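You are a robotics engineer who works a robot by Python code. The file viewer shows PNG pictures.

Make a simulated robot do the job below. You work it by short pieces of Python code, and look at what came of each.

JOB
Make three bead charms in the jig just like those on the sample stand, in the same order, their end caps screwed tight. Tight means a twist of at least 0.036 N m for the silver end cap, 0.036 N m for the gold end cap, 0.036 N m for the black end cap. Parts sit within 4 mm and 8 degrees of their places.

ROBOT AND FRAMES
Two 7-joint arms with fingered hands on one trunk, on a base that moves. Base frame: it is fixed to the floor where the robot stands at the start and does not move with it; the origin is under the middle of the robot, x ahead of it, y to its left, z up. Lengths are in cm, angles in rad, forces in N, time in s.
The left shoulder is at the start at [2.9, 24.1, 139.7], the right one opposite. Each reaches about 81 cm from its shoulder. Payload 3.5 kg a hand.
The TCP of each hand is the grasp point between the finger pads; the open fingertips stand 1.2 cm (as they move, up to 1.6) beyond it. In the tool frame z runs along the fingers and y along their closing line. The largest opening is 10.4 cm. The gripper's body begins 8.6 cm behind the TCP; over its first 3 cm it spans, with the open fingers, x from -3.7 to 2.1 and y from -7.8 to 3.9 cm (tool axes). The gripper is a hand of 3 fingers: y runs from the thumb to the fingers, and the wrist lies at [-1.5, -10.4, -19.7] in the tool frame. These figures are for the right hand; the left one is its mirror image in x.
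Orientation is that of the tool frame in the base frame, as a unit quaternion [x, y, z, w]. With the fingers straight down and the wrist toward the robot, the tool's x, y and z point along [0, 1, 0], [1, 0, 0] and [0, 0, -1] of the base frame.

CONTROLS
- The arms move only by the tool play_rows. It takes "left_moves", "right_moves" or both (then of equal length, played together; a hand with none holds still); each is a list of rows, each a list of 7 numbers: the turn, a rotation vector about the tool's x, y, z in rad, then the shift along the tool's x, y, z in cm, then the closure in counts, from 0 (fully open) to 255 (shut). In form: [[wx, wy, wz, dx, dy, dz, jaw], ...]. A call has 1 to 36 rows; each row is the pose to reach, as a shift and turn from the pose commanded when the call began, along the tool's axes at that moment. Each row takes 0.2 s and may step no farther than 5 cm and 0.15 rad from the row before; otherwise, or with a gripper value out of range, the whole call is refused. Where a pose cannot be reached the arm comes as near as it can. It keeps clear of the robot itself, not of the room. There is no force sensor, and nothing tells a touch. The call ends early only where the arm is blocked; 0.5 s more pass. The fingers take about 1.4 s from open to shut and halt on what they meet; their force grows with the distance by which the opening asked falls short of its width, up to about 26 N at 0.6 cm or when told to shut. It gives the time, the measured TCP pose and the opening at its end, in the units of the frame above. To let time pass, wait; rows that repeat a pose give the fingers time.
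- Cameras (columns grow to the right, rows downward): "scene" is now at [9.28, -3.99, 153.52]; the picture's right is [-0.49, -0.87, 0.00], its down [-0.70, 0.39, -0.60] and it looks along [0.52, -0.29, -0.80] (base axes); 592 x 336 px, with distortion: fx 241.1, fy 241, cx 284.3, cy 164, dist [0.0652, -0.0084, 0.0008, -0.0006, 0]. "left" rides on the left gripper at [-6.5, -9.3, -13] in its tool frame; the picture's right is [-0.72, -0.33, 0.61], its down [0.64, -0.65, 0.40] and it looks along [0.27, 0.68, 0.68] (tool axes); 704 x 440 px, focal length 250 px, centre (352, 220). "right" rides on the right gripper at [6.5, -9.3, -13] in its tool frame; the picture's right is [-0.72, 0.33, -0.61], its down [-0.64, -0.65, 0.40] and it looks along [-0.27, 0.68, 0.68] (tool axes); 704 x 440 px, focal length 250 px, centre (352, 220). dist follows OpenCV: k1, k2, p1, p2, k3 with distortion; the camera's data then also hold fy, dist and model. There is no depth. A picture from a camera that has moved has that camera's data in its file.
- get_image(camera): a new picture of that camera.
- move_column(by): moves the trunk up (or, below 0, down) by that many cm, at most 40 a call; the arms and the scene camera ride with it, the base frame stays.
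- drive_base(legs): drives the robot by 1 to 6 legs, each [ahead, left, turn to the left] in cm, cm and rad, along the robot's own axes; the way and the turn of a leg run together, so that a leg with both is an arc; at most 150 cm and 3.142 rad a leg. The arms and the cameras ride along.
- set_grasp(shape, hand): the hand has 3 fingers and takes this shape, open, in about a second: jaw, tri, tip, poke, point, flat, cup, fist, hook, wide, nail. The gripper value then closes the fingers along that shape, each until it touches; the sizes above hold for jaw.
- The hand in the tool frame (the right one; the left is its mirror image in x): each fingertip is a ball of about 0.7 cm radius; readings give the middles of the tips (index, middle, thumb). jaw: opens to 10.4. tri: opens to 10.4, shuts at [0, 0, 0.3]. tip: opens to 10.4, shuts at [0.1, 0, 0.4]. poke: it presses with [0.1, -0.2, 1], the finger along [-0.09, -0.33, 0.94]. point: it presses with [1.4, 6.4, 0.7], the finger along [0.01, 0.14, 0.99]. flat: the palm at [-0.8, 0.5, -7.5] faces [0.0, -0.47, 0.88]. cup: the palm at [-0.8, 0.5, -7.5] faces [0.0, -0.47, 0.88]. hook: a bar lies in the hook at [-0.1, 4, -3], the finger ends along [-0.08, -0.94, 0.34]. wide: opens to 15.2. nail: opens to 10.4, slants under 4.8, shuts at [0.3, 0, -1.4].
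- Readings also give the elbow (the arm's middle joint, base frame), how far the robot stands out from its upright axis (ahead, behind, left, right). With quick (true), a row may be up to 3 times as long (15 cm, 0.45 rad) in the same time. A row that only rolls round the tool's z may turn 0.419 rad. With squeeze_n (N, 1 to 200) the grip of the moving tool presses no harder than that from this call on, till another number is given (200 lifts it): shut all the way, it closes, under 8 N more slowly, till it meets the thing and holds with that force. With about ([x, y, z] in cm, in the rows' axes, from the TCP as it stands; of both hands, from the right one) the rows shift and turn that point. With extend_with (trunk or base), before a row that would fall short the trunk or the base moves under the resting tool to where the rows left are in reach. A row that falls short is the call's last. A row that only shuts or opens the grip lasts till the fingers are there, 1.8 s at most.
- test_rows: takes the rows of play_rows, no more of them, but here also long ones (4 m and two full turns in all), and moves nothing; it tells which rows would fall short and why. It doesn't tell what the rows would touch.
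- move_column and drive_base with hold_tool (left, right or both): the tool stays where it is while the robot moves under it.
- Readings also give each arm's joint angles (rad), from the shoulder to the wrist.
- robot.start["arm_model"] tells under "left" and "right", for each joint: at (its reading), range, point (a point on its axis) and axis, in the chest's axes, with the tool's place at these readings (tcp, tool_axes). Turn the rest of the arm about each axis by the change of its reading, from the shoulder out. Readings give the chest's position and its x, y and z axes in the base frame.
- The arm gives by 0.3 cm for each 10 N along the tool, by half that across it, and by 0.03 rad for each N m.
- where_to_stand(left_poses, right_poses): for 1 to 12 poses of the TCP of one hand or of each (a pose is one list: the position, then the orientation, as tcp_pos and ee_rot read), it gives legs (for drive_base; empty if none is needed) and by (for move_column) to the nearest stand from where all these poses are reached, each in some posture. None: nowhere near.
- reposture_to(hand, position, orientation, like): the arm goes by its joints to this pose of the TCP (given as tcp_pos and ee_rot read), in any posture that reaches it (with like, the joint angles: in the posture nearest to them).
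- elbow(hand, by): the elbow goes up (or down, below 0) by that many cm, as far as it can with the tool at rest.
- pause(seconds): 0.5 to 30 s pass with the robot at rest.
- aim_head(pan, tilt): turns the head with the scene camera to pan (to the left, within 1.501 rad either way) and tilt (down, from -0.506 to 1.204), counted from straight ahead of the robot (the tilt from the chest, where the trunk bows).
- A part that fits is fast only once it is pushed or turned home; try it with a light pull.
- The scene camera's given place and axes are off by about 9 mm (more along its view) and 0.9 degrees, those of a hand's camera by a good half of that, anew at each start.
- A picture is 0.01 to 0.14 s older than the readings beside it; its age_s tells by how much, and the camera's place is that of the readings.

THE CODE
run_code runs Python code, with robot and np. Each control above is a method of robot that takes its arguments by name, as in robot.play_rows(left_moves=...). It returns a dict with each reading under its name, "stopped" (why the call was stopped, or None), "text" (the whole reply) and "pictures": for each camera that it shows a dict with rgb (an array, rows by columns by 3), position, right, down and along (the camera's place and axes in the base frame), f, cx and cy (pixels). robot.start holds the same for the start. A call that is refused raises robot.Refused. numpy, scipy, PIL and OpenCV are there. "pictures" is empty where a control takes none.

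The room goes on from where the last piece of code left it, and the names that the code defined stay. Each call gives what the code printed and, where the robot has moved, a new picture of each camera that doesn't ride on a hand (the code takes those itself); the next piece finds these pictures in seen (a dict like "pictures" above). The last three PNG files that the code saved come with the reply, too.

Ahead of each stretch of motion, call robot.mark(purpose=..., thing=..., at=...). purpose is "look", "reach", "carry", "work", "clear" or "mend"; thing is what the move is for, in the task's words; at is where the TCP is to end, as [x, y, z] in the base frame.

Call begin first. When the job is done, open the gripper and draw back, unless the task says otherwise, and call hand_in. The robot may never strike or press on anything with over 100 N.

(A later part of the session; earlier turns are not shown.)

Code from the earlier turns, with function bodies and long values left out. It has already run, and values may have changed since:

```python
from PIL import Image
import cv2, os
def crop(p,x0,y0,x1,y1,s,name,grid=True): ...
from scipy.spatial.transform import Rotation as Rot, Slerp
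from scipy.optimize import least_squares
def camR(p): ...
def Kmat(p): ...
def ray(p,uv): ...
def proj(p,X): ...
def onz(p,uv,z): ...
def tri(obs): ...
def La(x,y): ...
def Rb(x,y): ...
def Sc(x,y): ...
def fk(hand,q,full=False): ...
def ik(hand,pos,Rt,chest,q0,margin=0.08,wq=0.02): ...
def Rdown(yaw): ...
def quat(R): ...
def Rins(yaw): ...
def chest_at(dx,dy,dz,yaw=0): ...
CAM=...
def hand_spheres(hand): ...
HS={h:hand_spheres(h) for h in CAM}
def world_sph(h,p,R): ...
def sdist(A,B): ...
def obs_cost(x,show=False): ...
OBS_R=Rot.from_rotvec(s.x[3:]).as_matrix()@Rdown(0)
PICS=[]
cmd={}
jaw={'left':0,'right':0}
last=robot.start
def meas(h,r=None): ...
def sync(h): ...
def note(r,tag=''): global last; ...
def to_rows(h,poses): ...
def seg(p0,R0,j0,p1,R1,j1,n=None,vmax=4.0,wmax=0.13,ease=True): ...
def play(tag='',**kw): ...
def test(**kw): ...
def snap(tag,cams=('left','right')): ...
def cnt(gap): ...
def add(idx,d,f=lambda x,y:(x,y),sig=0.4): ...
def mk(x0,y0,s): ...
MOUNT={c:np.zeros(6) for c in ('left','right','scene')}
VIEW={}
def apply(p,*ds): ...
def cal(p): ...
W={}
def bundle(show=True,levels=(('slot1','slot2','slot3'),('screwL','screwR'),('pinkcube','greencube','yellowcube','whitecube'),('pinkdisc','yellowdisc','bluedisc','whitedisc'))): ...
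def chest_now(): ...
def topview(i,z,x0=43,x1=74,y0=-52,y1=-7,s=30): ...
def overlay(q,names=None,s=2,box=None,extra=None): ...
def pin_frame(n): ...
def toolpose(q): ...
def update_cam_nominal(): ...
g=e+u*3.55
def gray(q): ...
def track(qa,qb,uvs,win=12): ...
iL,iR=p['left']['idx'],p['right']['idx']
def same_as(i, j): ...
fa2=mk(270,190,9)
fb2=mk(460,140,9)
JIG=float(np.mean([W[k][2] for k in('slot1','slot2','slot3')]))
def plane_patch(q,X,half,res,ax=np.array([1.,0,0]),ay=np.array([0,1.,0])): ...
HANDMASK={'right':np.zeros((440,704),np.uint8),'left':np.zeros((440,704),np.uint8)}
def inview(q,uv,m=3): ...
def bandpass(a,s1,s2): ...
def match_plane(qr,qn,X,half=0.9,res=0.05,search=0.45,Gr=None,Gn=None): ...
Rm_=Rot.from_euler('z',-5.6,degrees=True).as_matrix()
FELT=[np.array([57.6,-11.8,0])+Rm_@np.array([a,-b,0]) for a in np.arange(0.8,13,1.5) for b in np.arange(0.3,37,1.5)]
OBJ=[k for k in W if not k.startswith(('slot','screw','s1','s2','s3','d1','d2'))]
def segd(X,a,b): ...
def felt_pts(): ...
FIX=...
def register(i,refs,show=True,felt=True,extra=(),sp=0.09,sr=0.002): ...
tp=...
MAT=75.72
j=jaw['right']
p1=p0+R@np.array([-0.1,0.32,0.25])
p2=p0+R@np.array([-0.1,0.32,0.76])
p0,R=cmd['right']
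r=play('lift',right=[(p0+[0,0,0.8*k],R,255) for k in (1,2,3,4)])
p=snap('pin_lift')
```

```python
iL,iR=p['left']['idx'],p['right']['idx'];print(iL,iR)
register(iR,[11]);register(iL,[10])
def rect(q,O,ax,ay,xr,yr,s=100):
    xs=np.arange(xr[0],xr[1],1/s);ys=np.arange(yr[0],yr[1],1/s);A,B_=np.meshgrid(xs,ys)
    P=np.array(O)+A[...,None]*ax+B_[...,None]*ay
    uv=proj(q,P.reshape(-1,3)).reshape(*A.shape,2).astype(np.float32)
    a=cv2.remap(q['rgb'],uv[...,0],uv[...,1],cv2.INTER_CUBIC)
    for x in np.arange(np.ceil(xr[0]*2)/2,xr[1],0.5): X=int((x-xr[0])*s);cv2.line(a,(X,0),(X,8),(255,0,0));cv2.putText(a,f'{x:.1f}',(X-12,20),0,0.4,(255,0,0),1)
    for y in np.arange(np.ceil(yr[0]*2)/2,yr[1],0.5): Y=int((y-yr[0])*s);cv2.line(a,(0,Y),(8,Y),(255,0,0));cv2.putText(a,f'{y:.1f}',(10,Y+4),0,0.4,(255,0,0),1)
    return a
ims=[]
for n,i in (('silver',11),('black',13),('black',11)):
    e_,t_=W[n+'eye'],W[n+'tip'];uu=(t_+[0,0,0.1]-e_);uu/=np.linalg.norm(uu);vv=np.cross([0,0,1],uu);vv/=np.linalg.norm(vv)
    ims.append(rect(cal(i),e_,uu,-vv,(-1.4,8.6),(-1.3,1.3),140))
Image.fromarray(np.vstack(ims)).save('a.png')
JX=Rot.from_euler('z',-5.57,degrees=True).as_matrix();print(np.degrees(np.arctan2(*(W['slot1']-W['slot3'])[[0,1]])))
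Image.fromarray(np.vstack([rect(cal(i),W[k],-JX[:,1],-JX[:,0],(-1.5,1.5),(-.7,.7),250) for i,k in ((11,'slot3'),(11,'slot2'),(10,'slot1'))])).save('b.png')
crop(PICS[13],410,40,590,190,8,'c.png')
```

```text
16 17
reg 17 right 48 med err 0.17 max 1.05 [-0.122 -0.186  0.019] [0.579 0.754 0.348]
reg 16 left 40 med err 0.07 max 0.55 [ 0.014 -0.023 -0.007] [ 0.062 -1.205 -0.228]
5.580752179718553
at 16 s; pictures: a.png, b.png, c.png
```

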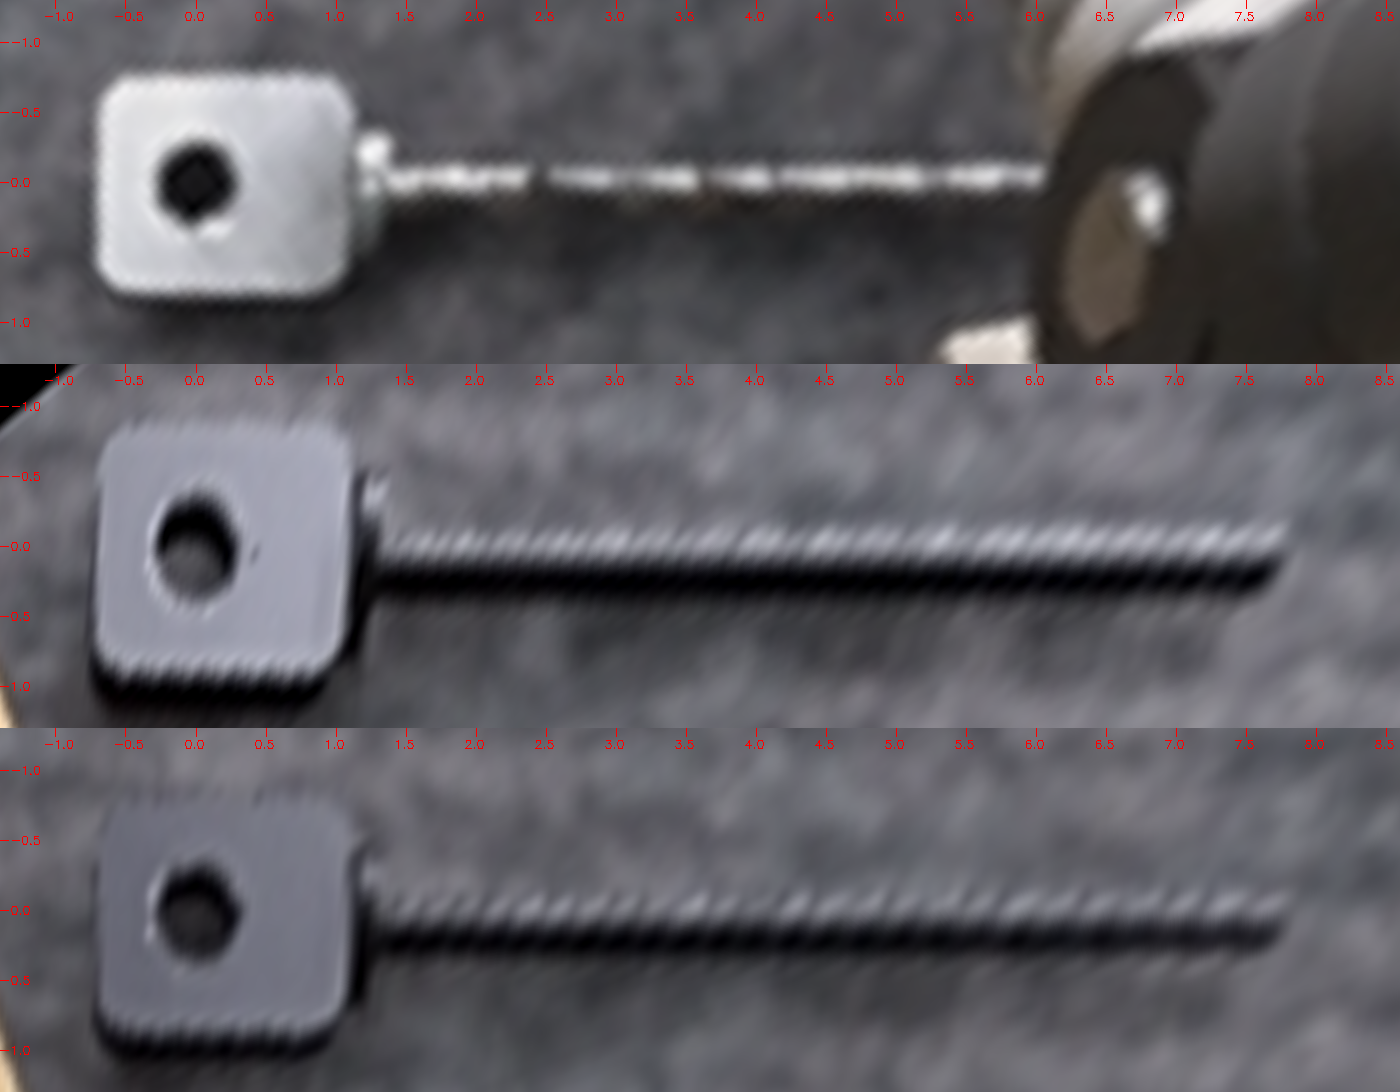

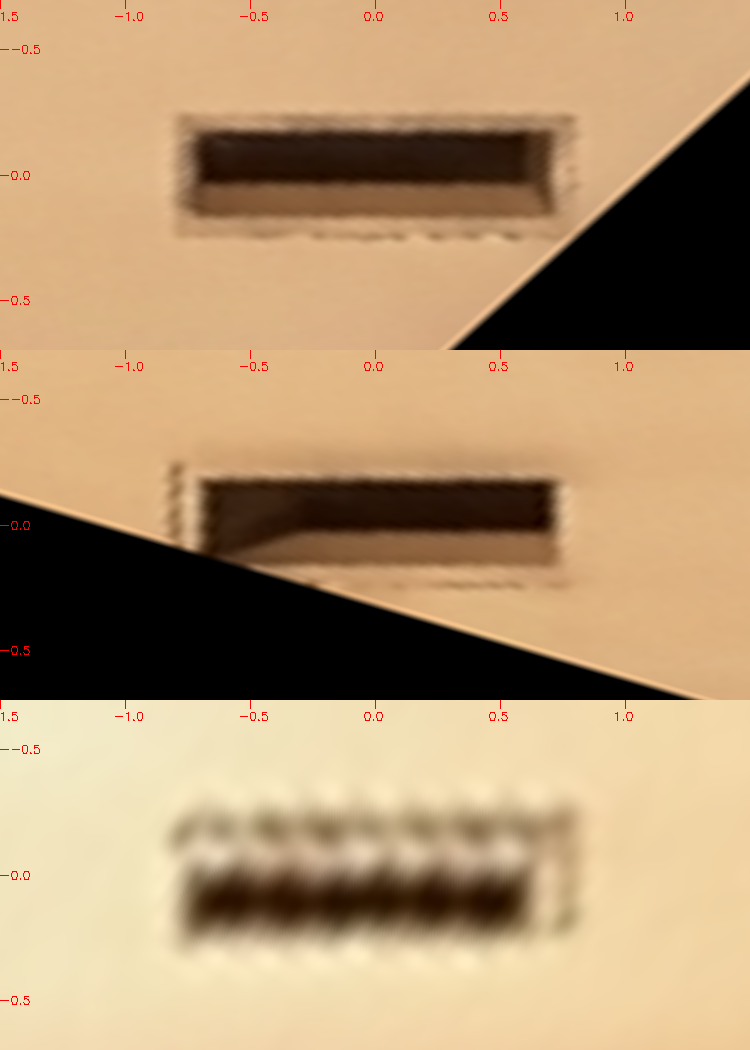

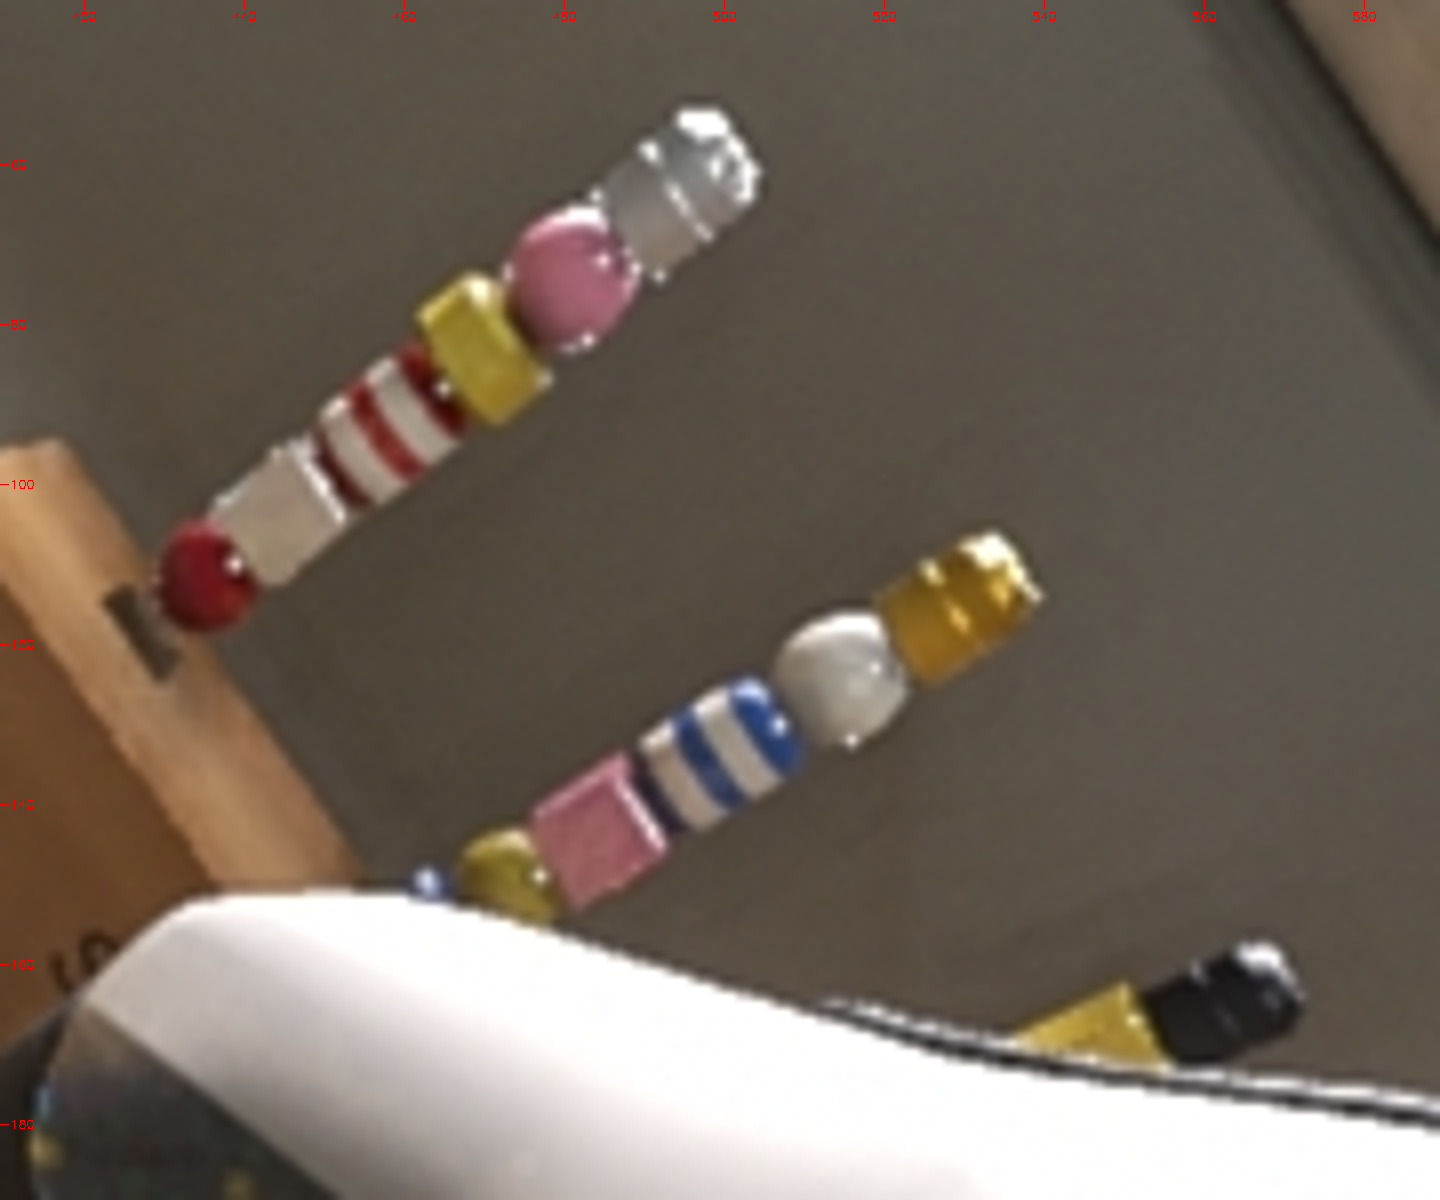

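```python
from scipy.spatial import ConvexHull
from scipy.ndimage import map_coordinates
def rr(hx0,hx1,hy,r,n=6):
    P=[]
    for cx,cy,a0 in [(hx1-r,hy-r,0),(hx0+r,hy-r,90),(hx0+r,-hy+r,180),(hx1-r,-hy+r,270)]:
        for a in np.radians(np.linspace(a0,a0+90,n)): P.append((cx+r*np.cos(a),cy+r*np.sin(a)))
    return np.array(P)
_o=rr(-0.7,1.1,0.7,0.3);_i=rr(-0.66,1.06,0.66,0.27)
PLATE=np.vstack([np.c_[_o,np.full(len(_o),z)] for z in(-0.11,0.11)]+[np.c_[_i,np.full(len(_i),z)] for z in(-0.15,0.15)])
def cyl(x0,x1,r,n=24):
    a=np.linspace(0,2*np.pi,n,endpoint=False);return np.vstack([np.c_[np.full(n,x),r*np.cos(a),r*np.sin(a)] for x in(x0,x1)])
COLLAR=cyl(1.1,1.38,0.4);RODR=0.125;ROD=cyl(1.38,7.8,RODR)
_a=np.linspace(0,2*np.pi,24,endpoint=False)
def EYE(z): return np.c_[0.28*np.cos(_a),0.28*np.sin(_a),np.full(24,z)]
def hull(q,V):
    uv=proj(q,V);return uv[ConvexHull(uv).vertices]
def draw(q,box,s,polys,col=(0,255,0)):
    x0,y0,x1,y1=box;a=np.array(Image.fromarray(q['rgb'][y0:y1,x0:x1]).resize(((x1-x0)*s,(y1-y0)*s),Image.BICUBIC))
    for P in polys:
        cv2.polylines(a,[np.round(((np.atleast_2d(P)-[x0,y0]+.5)*s-.5)*16).astype(np.int32)],True,col,1,cv2.LINE_AA,4)
    step=10
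    for x in range((x0//step+1)*step,x1,step):
        X=int((x-x0+0.5)*s); cv2.line(a,(X,0),(X,8),(255,0,0),1); cv2.putText(a,str(x),(X-12,20),0,0.4,(255,0,0),1)
    for y in range((y0//step+1)*step,y1,step):
        Y=int((y-y0+0.5)*s); cv2.line(a,(0,Y),(8,Y),(255,0,0),1); cv2.putText(a,str(y),(10,Y+4),0,0.4,(255,0,0),1)
    return a
def pin_polys(q,O,Rp):
    sgn=np.sign((q['position']-O)@Rp[:,2])
    return [hull(q,V@Rp.T+O) for V in(PLATE,COLLAR,ROD)]+[proj(q,EYE(0.15*sgn)@Rp.T+O)]
def polydist(P,x):
    A=P;B_=np.roll(P,-1,0);d=B_-A;t=np.clip(((x-A)*d).sum(1)/((d*d).sum(1)+1e-12),0,1);dist=np.linalg.norm(x-A-t[:,None]*d,axis=1).min()
    inside=np.all(d[:,0]*(x[1]-A[:,1])-d[:,1]*(x[0]-A[:,0])>=0);return -dist if inside else dist
def linedist(a,b,x): d=(b-a)/np.linalg.norm(b-a);return d[0]*(x[1]-a[1])-d[1]*(x[0]-a[0])
def fit_pin(O,Rp,views,prior=None):
    # views: list of (camera, dict(eye=uv, edge=[uv], rod=[uv], tip=uv))
    def un(x): return O+x[:3],Rp@Rot.from_rotvec(x[3:6]).as_matrix()
    def f(x):
        o,Rq=un(x);res=[x[:3]/3,x[3:6]/1.0,x[6:]/0.3]
        for n,(q,d) in enumerate(views):
            sgn=np.sign((q['position']-o)@Rq[:,2])
            if 'eye' in d: res.append((proj(q,o+Rq[:,2]*0.15*sgn)-d['eye'])/0.4)
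            if 'tip' in d: res.append((proj(q,o+Rq[:,0]*7.8)-d['tip'])/0.4)
            if 'edge' in d:
                H=hull(q,PLATE@Rq.T+o);res.append(np.array([polydist(H,np.array(e_))-x[6+n] for e_ in d['edge']])/0.35)
            if 'rod' in d:
                a,b=proj(q,[o+Rq[:,0]*1.4,o+Rq[:,0]*7.8]);res.append(np.array([linedist(a,b,np.array(e_)) for e_ in d['rod']])/0.4)
        if prior: res.append(prior(o,Rq))
        return np.concatenate(res)
    s=least_squares(f,np.zeros(6+len(views)),loss='soft_l1');sd=np.sqrt(np.diag(np.linalg.inv(s.jac.T@s.jac)))
    print('fit cost',round(2*s.cost,1),'sd',sd[:3],np.degrees(sd[3:6]),'dil',s.x[6:]);return un(s.x)
def edges_from(q,P,ch=None,L=2.5,minstep=25,skip=None):
    G=q['rgb'].astype(np.float32);out=[]
    for a,b in zip(P,np.roll(P,-1,0)):
        n=np.linalg.norm(b-a)
        if n<0.8: continue
        d=(b-a)/n;nr=np.array([d[1],-d[0]])
        for t in np.arange(min(0.7,n/2),n,1.5):
            c=a+d*t
            if skip is not None and skip(c): continue
            s_=np.arange(-L-1,L+1.01,0.25);xy=c+s_[:,None]*nr
            prof=np.mean([np.stack([map_coordinates(G[...,k],[(xy+d*w)[:,1],(xy+d*w)[:,0]],order=1) for k in range(3)],1) for w in(-.7,0,.7)],0)
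            gm=np.linalg.norm(prof[6:]-prof[:-6],axis=1);k=gm.argmax()
            if gm[k]>minstep and 0<k<len(gm)-1:
                w=np.clip(gm[max(0,k-3):k+4]-0.6*gm[k],0,None);out.append(c+nr*(w@s_[3:-3][max(0,k-3):k+4]/w.sum()))
    return out
fa3=mk(270,190,9);fb3=mk(460,120,9)
vr=dict(eye=fa3(303,389),edge=[fa3(*z) for z in[(200,340),(230,300),(340,298),(430,355),(455,455),(420,512),(320,525),(230,468),(170,408),(280,266),(378,548),(478,405)]],rod=[fa3(500,515),fa3(610,590),fa3(940,798)])
vl=dict(eye=fb3(375,647),edge=[fb3(*z) for z in[(292,668),(350,688),(405,694),(440,655),(325,628)]],rod=[fb3(462,580)])
O0=tri([(cal(iR),vr['eye']),(cal(iL),vl['eye'])])[0];tp,tR=toolpose(iR)
Rp0=np.array([-tR[:,0],tR[:,1],-tR[:,2]]).T@Rot.from_euler('y',-15,degrees=True).as_matrix()
O,Rp=fit_pin(O0,Rp0,[(cal(iR),vr),(cal(iL),vl)])
def inhand(O,Rp,i):
    tp,tR=toolpose(i);o=tR.T@(O-tp);Rh=tR.T@Rp
    t=(0.35-o[0])/Rh[0,0];print('in hand eye',o,'axes',Rh.T.round(3).tolist(),'rod at fingers',o+Rh[:,0]*t,'along',round(t,2));return o,Rh
PIN=inhand(O,Rp,iR);print(O,Rp.T)
Image.fromarray(draw(cal(iR),(280,205,390,295),11,pin_polys(cal(iR),O,Rp))).save('a.png')
Image.fromarray(draw(cal(iL),(480,150,560,210),13,pin_polys(cal(iL),O,Rp))).save('b.png')
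```

```text
fit cost 19.0 sd [0.04  0.01  0.051] [3.044 3.496 2.186] dil [ 0.352 -0.181]
in hand eye [ 3.845 -0.277 -0.616] axes [[-0.984, 0.002, -0.178], [0.021, 0.994, -0.107], [0.176, -0.109, -0.978]] rod at fingers [ 0.35  -0.272 -1.247] along 3.55
[ 59.063 -30.55   78.304] [[ 0.308 -0.935  0.178]
 [ 0.938  0.329  0.107]
 [-0.158  0.135  0.978]]
at 16 s; pictures: a.png, b.png
```

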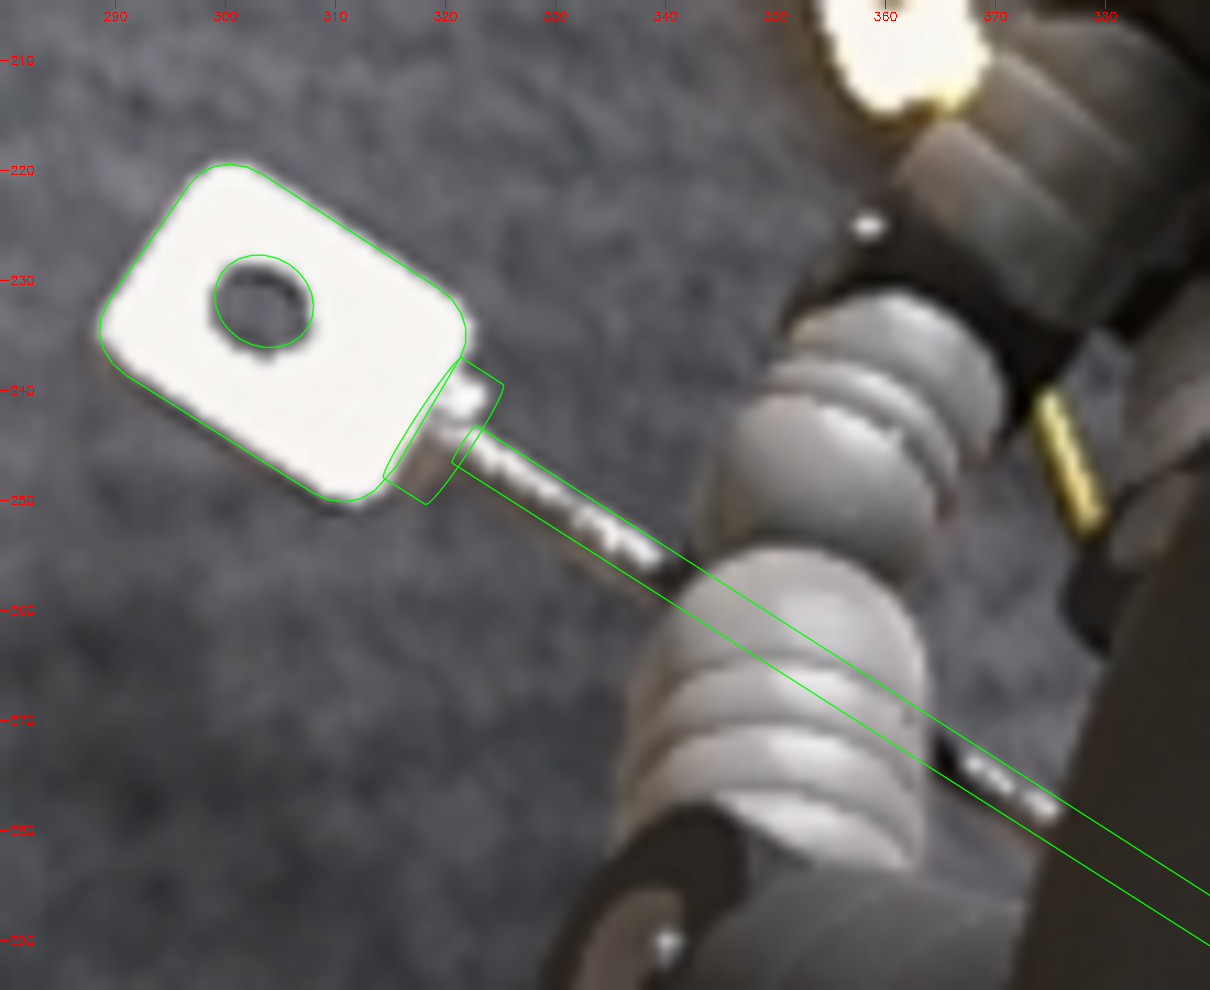

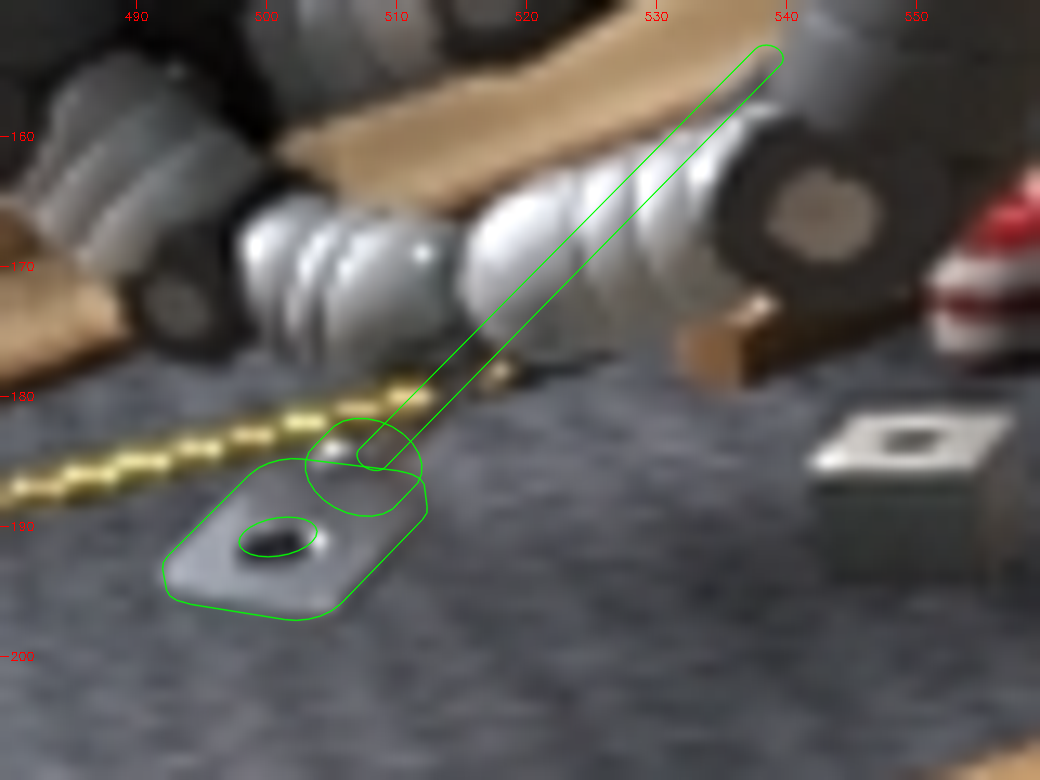

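```python
from scipy.interpolate import PchipInterpolator
def spheres(segs,n=5):
    S_=[]
    for a,b,ra,rb in segs:
        for t in np.linspace(0,1,n): S_.append(np.r_[np.array(a)*(1-t)+np.array(b)*t,ra*(1-t)+rb*t])
    return np.array(S_)
BODY=[((-0.5,1.5,-8.5),(-1.2,-6,-15),2.6,3.5),((-1.2,-6,-15),(-1.5,-10.4,-19.7),3.5,4.8),((6.7,-9.8,-13.5),(1,-11,-19),1.7,1.5)]
NAIL=spheres([((.3,.7,-1.4),(.3,2.6,-1.7),.75,.75),((.3,2.6,-1.7),(.4,4.2,-3),.75,.85),((.4,4.2,-3),(.6,3,-7.5),.9,1.1),((-1.2,3.5,-3),(-1.2,3,-7.5),.9,1.1),((.3,-.7,-1.5),(.3,-3.3,-2.1),.75,1.0),((.3,-3.3,-2.1),(0,-4.8,-5.5),1.0,1.3),((0,-4.5,-6),(-.3,-3,-9.5),1.8,2.3)]+BODY)
HS['right']=NAIL
def deskz(X):
    X=np.atleast_2d(X);a=(X[:,:3]-W['slot2'])@JX
    z=np.where(a[:,0]>-6.9-X[:,3],75.4,0.)
    z=np.where((abs(a[:,0])<2.6+X[:,3])&(abs(a[:,1])<8.6+X[:,3]),JIG,z)
    z=np.where((a[:,0]>6.8-X[:,3])&(a[:,0]<22.5+X[:,3])&(a[:,1]<18+X[:,3])&(a[:,1]>-22+-X[:,3]),77.3,z)
    return z
def clear(P,S_=None,others=None):
    S_=HS['right'] if S_ is None else S_;LS=world_sph('left',*cmd['left']);out=[]
    for p_,R_,j_ in P:
        A=np.c_[S_[:,:3]@R_.T+p_,S_[:,3]]
        out.append(((A[:,2]-A[:,3]-deskz(A)).min(),sdist(A,LS))+((sdist(A,others),) if others is not None and len(others) else ()))
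    return np.array(out).T.round(1)
def path(wps,vmax=3.6,wmax=0.125,n=None):
    # smooth path through (p,R,jaw) waypoints, eased at both ends
    Ps=np.array([w[0] for w in wps],float);R0=wps[0][1];RV=np.array([Rot.from_matrix(w[1]@R0.T).as_rotvec() for w in wps]);J=np.array([w[2] for w in wps],float)
    L=np.r_[0,np.cumsum([max(np.linalg.norm(Ps[k+1]-Ps[k])/vmax,Rot.from_matrix(wps[k+1][1]@wps[k][1].T).magnitude()/wmax,0.3) for k in range(len(wps)-1)])]
    F=PchipInterpolator(L,np.c_[Ps,RV,J]);s_=np.linspace(0,L[-1],400);Y=F(s_)
    ds=np.maximum(np.linalg.norm(np.diff(Y[:,:3],axis=0),axis=1)/vmax,np.linalg.norm(np.diff(Y[:,3:6],axis=0),axis=1)/wmax)+1e-6;c=np.r_[0,np.cumsum(ds)]
    if n is None: n=max(2,int(np.ceil(c[-1]+1.3)))
    w=np.ones(n)
    if n>2: w[0]=0.4;w[-1]=0.3
    if n>6: w[1]=0.8;w[-2]=0.75;
    while (c[-1]*w/w.sum()).max()>1.12: w=np.r_[w[:2],1,w[2:]]
    Y=F(np.interp(np.cumsum(w)/w.sum()*c[-1],c,s_))
    out=[(y[:3],Rot.from_rotvec(y[3:6]).as_matrix()@R0,float(np.clip(y[6],0,255))) for y in Y];out[-1]=(Ps[-1],wps[-1][1],float(J[-1]));return out
def mixR(R0,R1,t): return Rot.from_rotvec(Rot.from_matrix(R1@R0.T).as_rotvec()*t).as_matrix()@R0
JX=Rot.from_euler('z',-5.58,degrees=True).as_matrix()
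RPIN=np.array([[0,0,1.],JX[:,1],-JX[:,0]]).T   # upright pin: u up, v along the slot
def hand_for_pin(PINh,slot,h):  # h: plate's lower end above the jig top
    o,Rh=PINh;Rt=RPIN@Rh.T;return np.array([slot[0],slot[1],JIG+h+0.7])-Rt@o,Rt
pI,RI=hand_for_pin(PIN,W['slot1'],1.5);print(pI,RI.T)
p0,R0=cmd['right']
P=path([(p0,R0,255),(p0+[-1,0.8,4.5],mixR(R0,RI,0.12),255),((54,-27,85.5),mixR(R0,RI,0.6),255),(pI+[0,0,1.2],RI,255),(pI,RI,255)],wmax=0.11)
print(len(P));print(clear(P));test(right=P)
```

```text
[ 50.479 -21.327  83.257] [[-0.174  0.038 -0.984]
 [ 0.205  0.979  0.002]
 [ 0.963 -0.202 -0.178]]
17
[[ 2.3  4.6  5.9  6.6  7.1  7.5  7.9  7.7  7.7  7.6  7.5  7.3  7.2  7.   6.7  6.1  4.9]
 [17.4 17.5 16.3 15.  13.8 12.8 12.  11.1  9.8  8.6  7.6  6.6  5.6  4.7  4.   3.3  2.9]]
every row is in reach
right fingertips at the last pose, as now bent (base frame): [[49.3, -20.7, 83.1], [45.2, -20.5, 85.1], [48.9, -21.8, 83.2]]
at 16 s; pictures: scene
```

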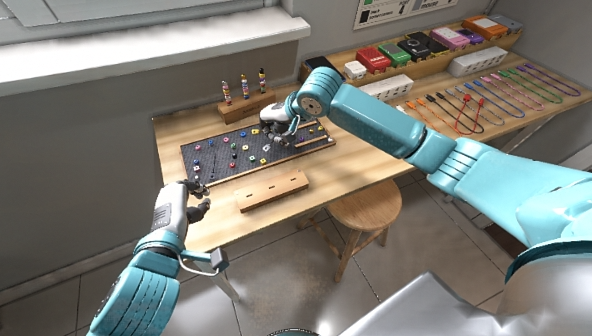

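```python
robot.mark(purpose='carry',thing='silver pin',at=list(map(float,pI)))
r=play('swing',right=P);print(r['right_fingertips'])
p=snap('pin_over')
Image.fromarray(p['right']['rgb']).resize((1408,880),Image.BICUBIC).save('a.png')
Image.fromarray(p['left']['rgb']).resize((1408,880),Image.BICUBIC).save('b.png')
```

```text
swing right t 20.6 pos [ 50.52 -21.34  83.24] err [ 0.041 -0.013 -0.017] roterr [-0.005  0.003  0.002] gap 0.02 q [0.407, 0.796, -1.141, 2.267, -0.852, -0.806, -0.059]
[[0.46, 0.32, -1.36], [-0.85, -0.27, -5.61], [0.27, -0.76, -1.5]]
at 21 s; pictures: scene, a.png, b.png
```

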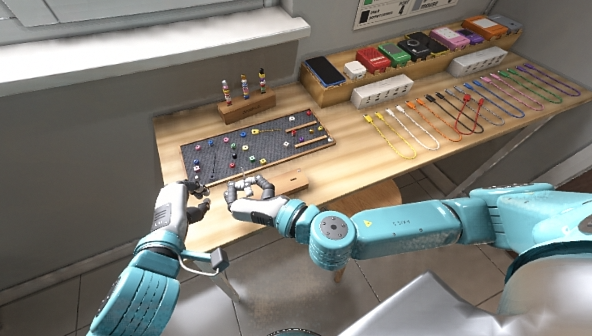

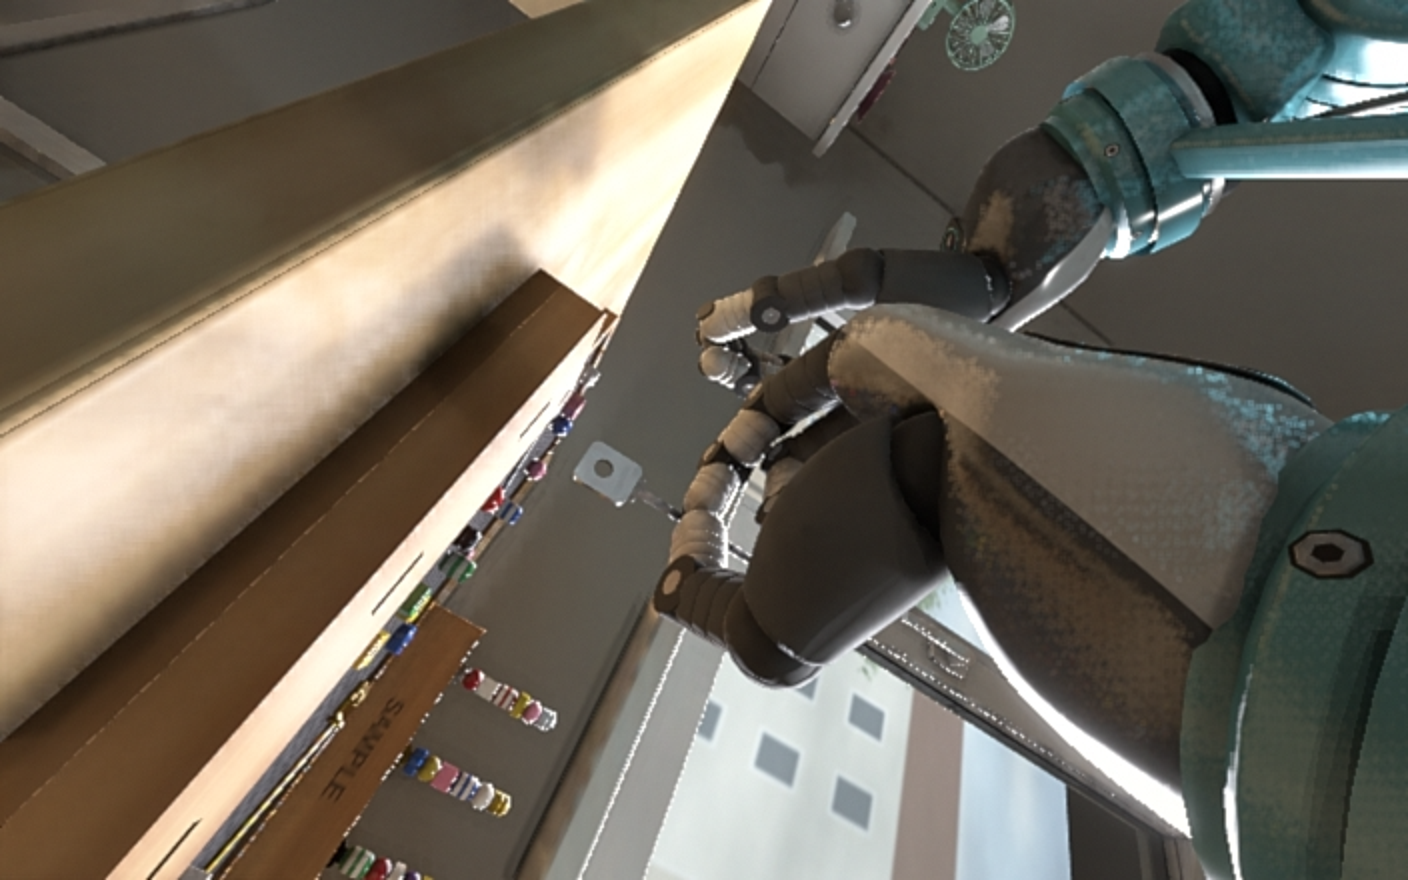

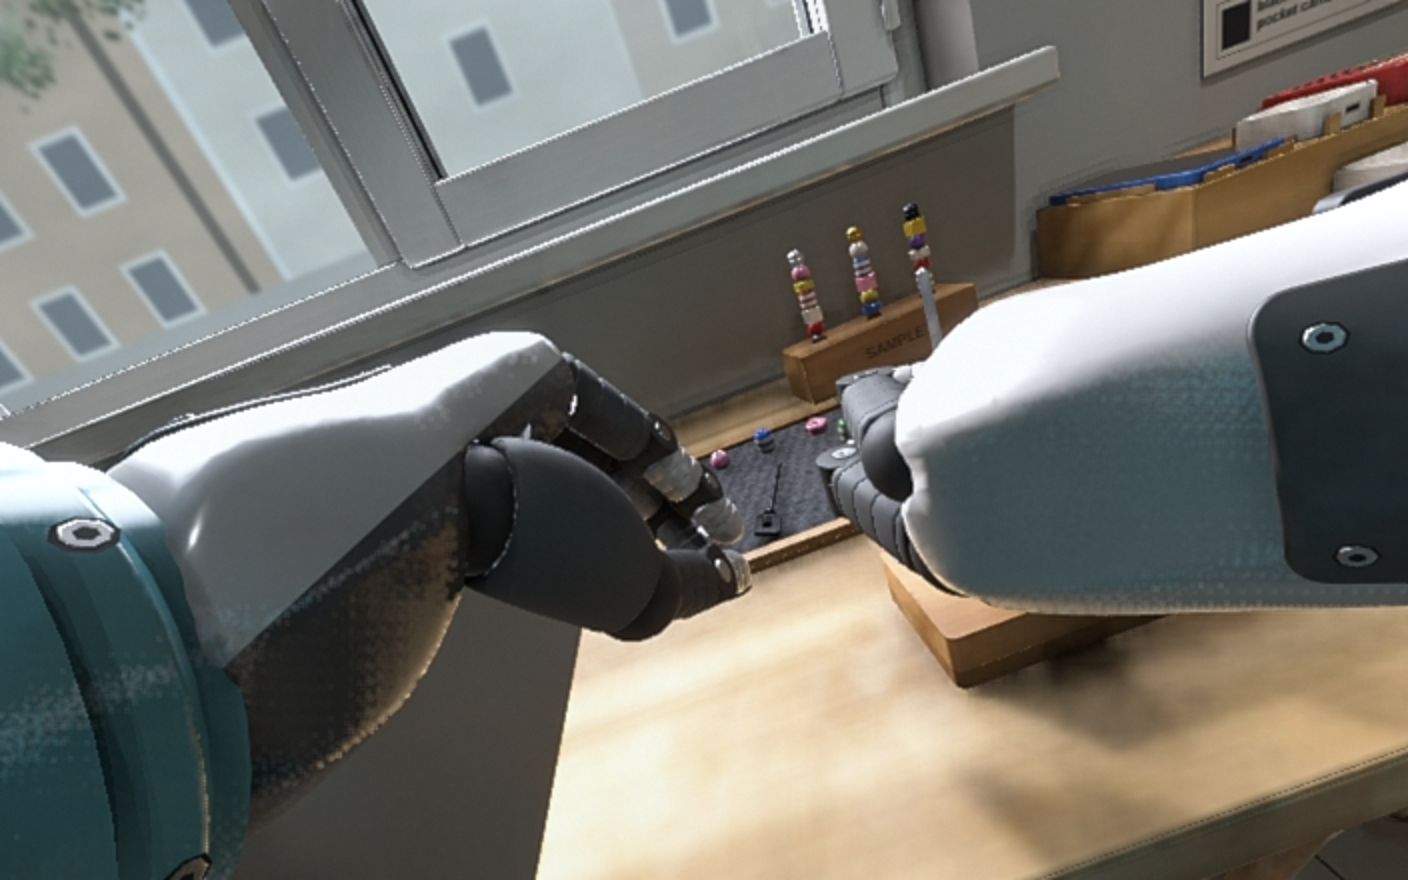

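```python
HS['left']=spheres([((0.2,.8,.3),(0.2,3.0,-2.5),1.6,1.8),((0.2,3,-2.5),(0.3,2.6,-7.5),1.8,2.2),((0,-.8,.2),(0,-2.8,-1.8),.8,1.0),((0,-2.8,-1.8),(0.2,-4.4,-6),1.0,1.8),((0.2,-4.4,-6),(.3,-3,-9.5),1.8,2.3)]+[((-a[0],a[1],a[2]),(-b[0],b[1],b[2]),c,d) for a,b,c,d in BODY])
s1,s2,s3=[W[k] for k in('slot1','slot2','slot3')]
RP=[(s1+[0,0,z],Rdown(y)) for z in (5,11) for y in (10,35,70,110)]+[(pI+[0,0,z],RI) for z in (-3,2)]+[(pI+[-6,0,-3],RI)]+[((60.2,-12.5,z),Rdown(85)) for z in (76,88)]+[((69.4,-15.6,z),Rdown(35)) for z in (76,88)]+[((59.6,-21.4,z),Rdown(35)) for z in (76,88)]+[((62,-17,75),Rdown(65))]
RS=np.vstack([world_sph('right',a,b) for a,b in RP])
targets=np.array([s1+[0,0,11],s2+[0,0,11],s3+[0,0,11],s1,s3])
def obs_cost(x,show=False):
    p_=x[:3];R_=Rot.from_rotvec(x[3:]).as_matrix()@OBS_R
    cp=p_+R_@CAM['left']['p'];cR=R_@CAM['left']['R']
    c=(targets-cp)@cR;uv=c[:,:2]/np.maximum(c[:,2:],1)*250+[352,220]
    A=world_sph('left',p_,R_);d=sdist(A,RS);desk=(A[:,2]-A[:,3]).min()-75.4
    pen=np.r_[np.maximum(0,410-uv[:,0]),np.maximum(0,uv[:,0]-680),np.maximum(0,20-uv[:,1]),np.maximum(0,uv[:,1]-420)]*0.3
    az=np.degrees(np.arctan2(*(s1-cp)[[1,0]]))
    if show: print('cam',cp,'az',az,'uv',uv.round(0).tolist(),'depth',c[:,2],'clear',d,'desk',desk)
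    return np.r_[pen,5*max(0,3-d),5*max(0,2.5-desk),0.12*np.linalg.norm(targets[:3]-cp,axis=1),3*max(0,cp[2]-82.5),0.12*max(0,az+55),0.6*x[3:]]
ch=chest_now();best=[]
for x0 in [(52,-9,81,0,-0.4,-0.1),(52,-7,83,-0.3,-0.5,0),(52,-7,83,0.3,-0.5,0)]:
    s=least_squares(obs_cost,np.array(x0,float));obs_cost(s.x,True);Ro=Rot.from_rotvec(s.x[3:]).as_matrix()@OBS_R
    q,e=ik('left',s.x[:3],Ro,ch,np.array(last['left_joint angles']));print(s.cost,s.x,q,e,ch[0]+ch[1]@fk('left',q,True)[2][3]);best.append((s.cost,s.x[:3],Ro))
best.sort(key=lambda z:z[0]);OBS2_p,OBS2_R=best[0][1:]
PL=path([(*cmd['left'],250),(OBS2_p,OBS2_R,250)]);test(left=PL)
RSn=world_sph('right',*cmd['right'])
print([(round(sdist(world_sph('left',a,b),RSn),1),round((world_sph('left',a,b)[:,2]-HS['left'][:,3]).min()-75.4,1)) for a,b,_ in PL])
crop(p['right'],240,170,390,320,9,'a.png')
crop(p['right'],160,290,300,440,9,'b.png')
```

```text
cam [ 36.03  -10.897  82.515] az -38.46098756641596 uv [[428.0, 93.0], [502.0, 56.0], [572.0, 21.0], [526.0, 252.0], [672.0, 165.0]] depth [15.294 15.775 16.254 14.31  15.271] clear 2.9526051758979075 desk 3.395421087361129
12.097655143651451 [ 53.247 -12.682  80.948   0.069  -0.451  -0.121] [ 0.251  0.297 -0.857  1.897 -1.072 -0.441  1.466] 9.138616499818982e-05 [16.831 20.963 83.174]
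cam [ 36.278 -10.513  82.531] az -40.009992725089305 uv [[410.0, 91.0], [479.0, 61.0], [541.0, 35.0], [495.0, 249.0], [618.0, 173.0]] depth [15.5   16.479 17.453 15.2   17.153] clear 2.9550596800237674 desk 2.4848575589667945
11.873769862118095 [ 53.115 -13.894  79.863   0.035  -0.389  -0.212] [ 0.247  0.272 -0.798  1.871 -0.765 -0.323  1.208] 5.55489137639136e-05 [16.858 20.311 83.035]
cam [ 37.973 -13.099  82.282] az -36.33422658923816 uv [[408.0, 80.0], [497.0, 51.0], [577.0, 25.0], [491.0, 278.0], [655.0, 201.0]] depth [12.984 13.734 14.48  12.626 14.121] clear 0.9518567022360633 desk 2.12758967729917
64.61890617171967 [ 54.881 -16.08   79.585  -0.056  -0.378  -0.154] [ 0.219  0.114 -0.714  1.745 -0.898 -0.229  1.311] 0.0004353851013930928 [16.188 15.775 82.381]
every row is in reach
left fingertips at the last pose, as now bent (base frame): [[53.5, -14.9, 80.2], [54.4, -13.5, 79.8], [52.7, -14.0, 78.8]]
[(np.float64(3.3), np.float64(4.1)), (np.float64(3.5), np.float64(3.8)), (np.float64(3.6), np.float64(3.3)), (np.float64(3.6), np.float64(2.7)), (np.float64(3.5), np.float64(2.5))]
at 21 s; pictures: scene, a.png, b.png
```

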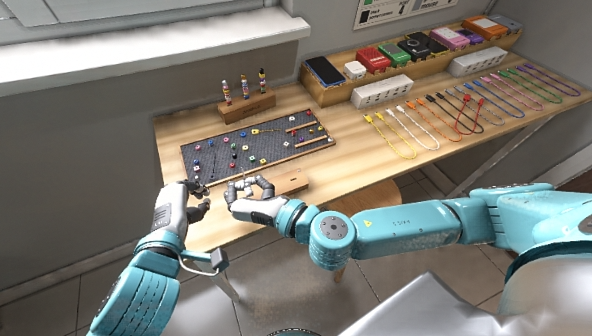

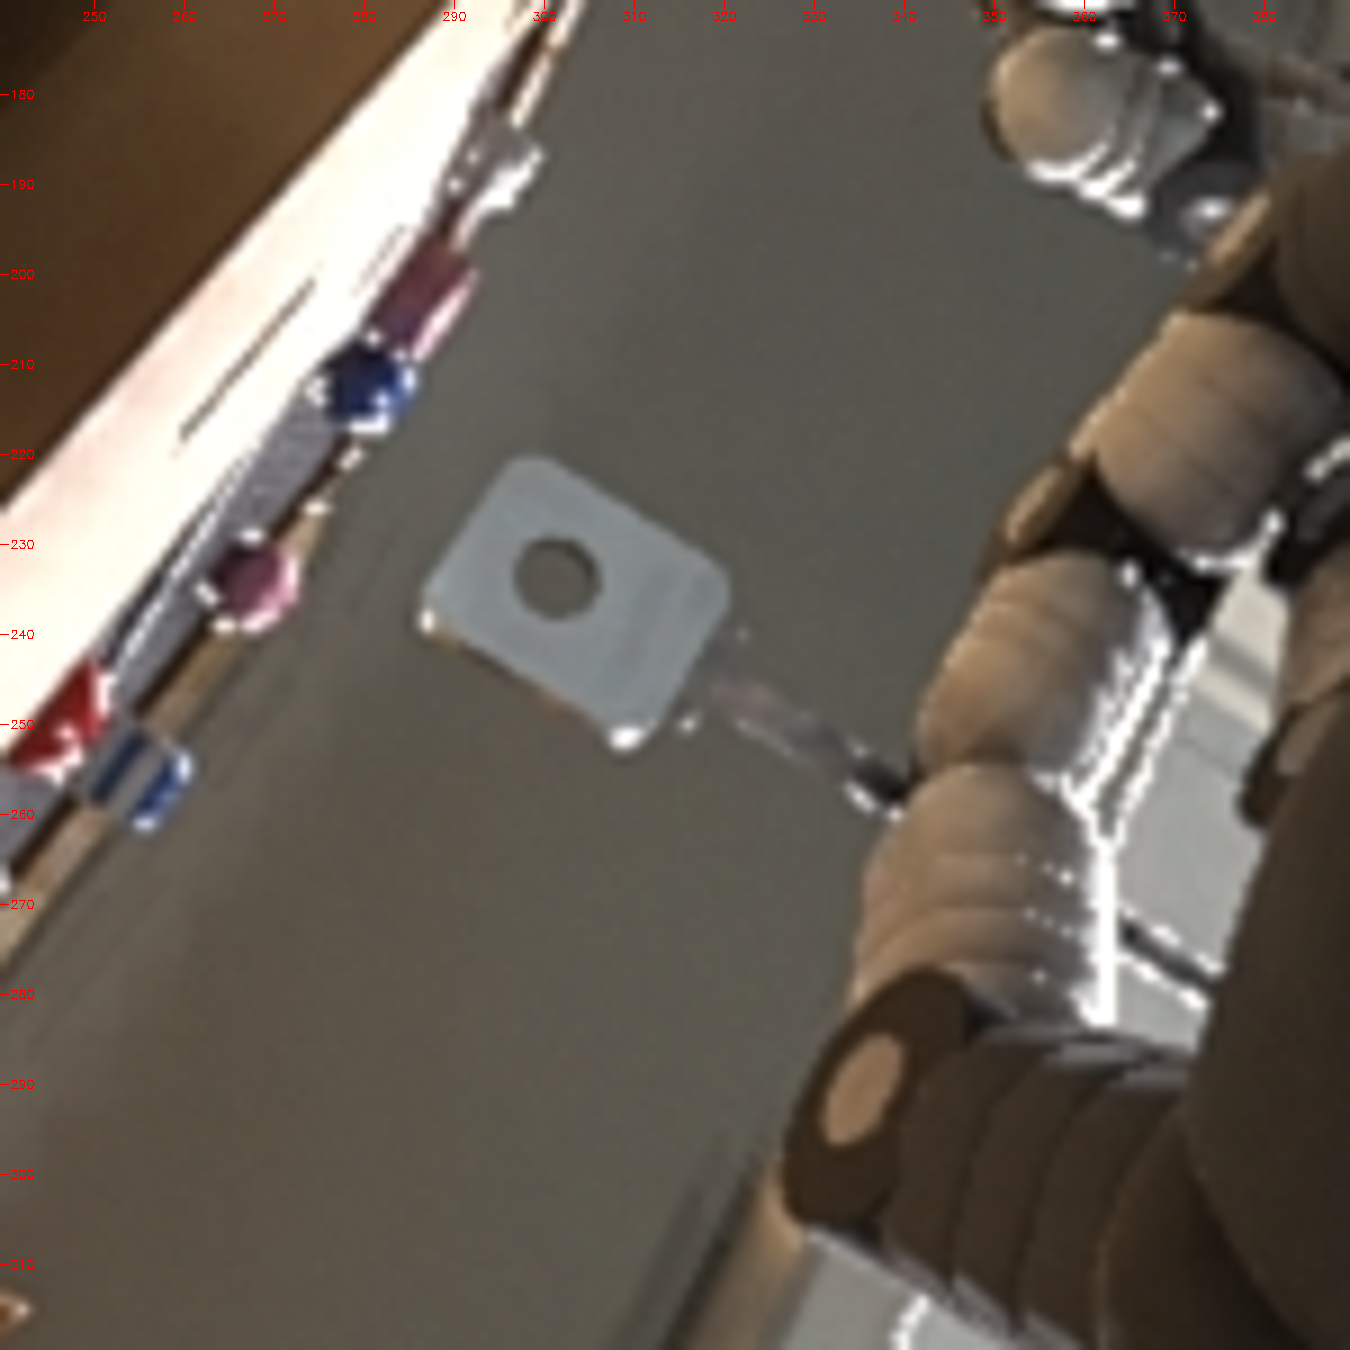

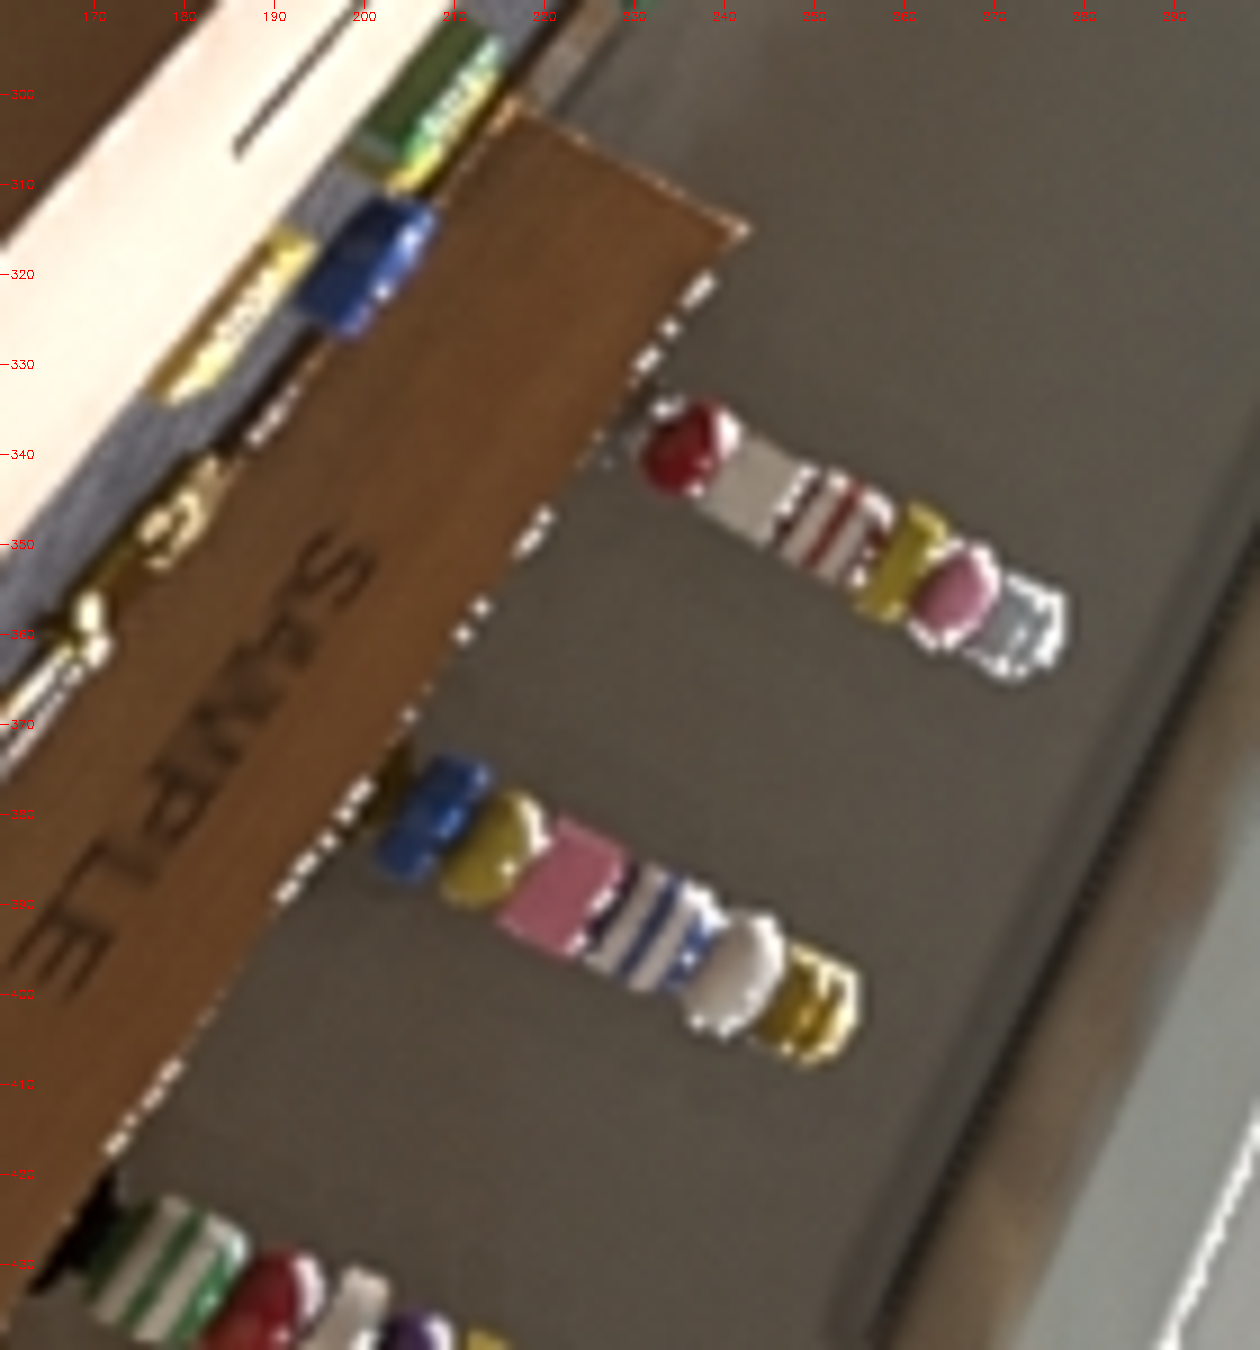

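```python
OBS2_p=np.array([53.0,-12.7,80.9]);OBS2_R=Rot.from_rotvec([0.06,-0.445,-0.135]).as_matrix()@OBS_R
obs_cost(np.r_[OBS2_p,0.06,-0.445,-0.135],True)
PL=path([(*cmd['left'],250),(OBS2_p,OBS2_R,250)])
robot.mark(purpose='look',thing='silver pin and slot',at=list(map(float,OBS2_p)))
r=play('obs2',left=PL)
p=snap('pin_over2')
Image.fromarray(overlay(p['left'],s=2)).save('a.png')
crop(p['left'],470,170,600,290,10,'b.png')
```

```text
cam [ 35.824 -10.645  82.576] az -38.69245501602778 uv [[427.0, 97.0], [499.0, 61.0], [566.0, 28.0], [521.0, 253.0], [661.0, 169.0]] depth [15.626 16.188 16.747 14.707 15.827] clear 3.1626108286487646 desk 3.360707053440237
obs2 left t 22.2 pos [ 52.92 -12.8   80.72] err [-0.08 -0.1  -0.18] roterr [-0.005  0.002 -0.006] gap 0.27 q [0.208, 0.276, -0.801, 1.902, -1.025, -0.368, 1.403]
at 22 s; pictures: scene, a.png, b.png
```

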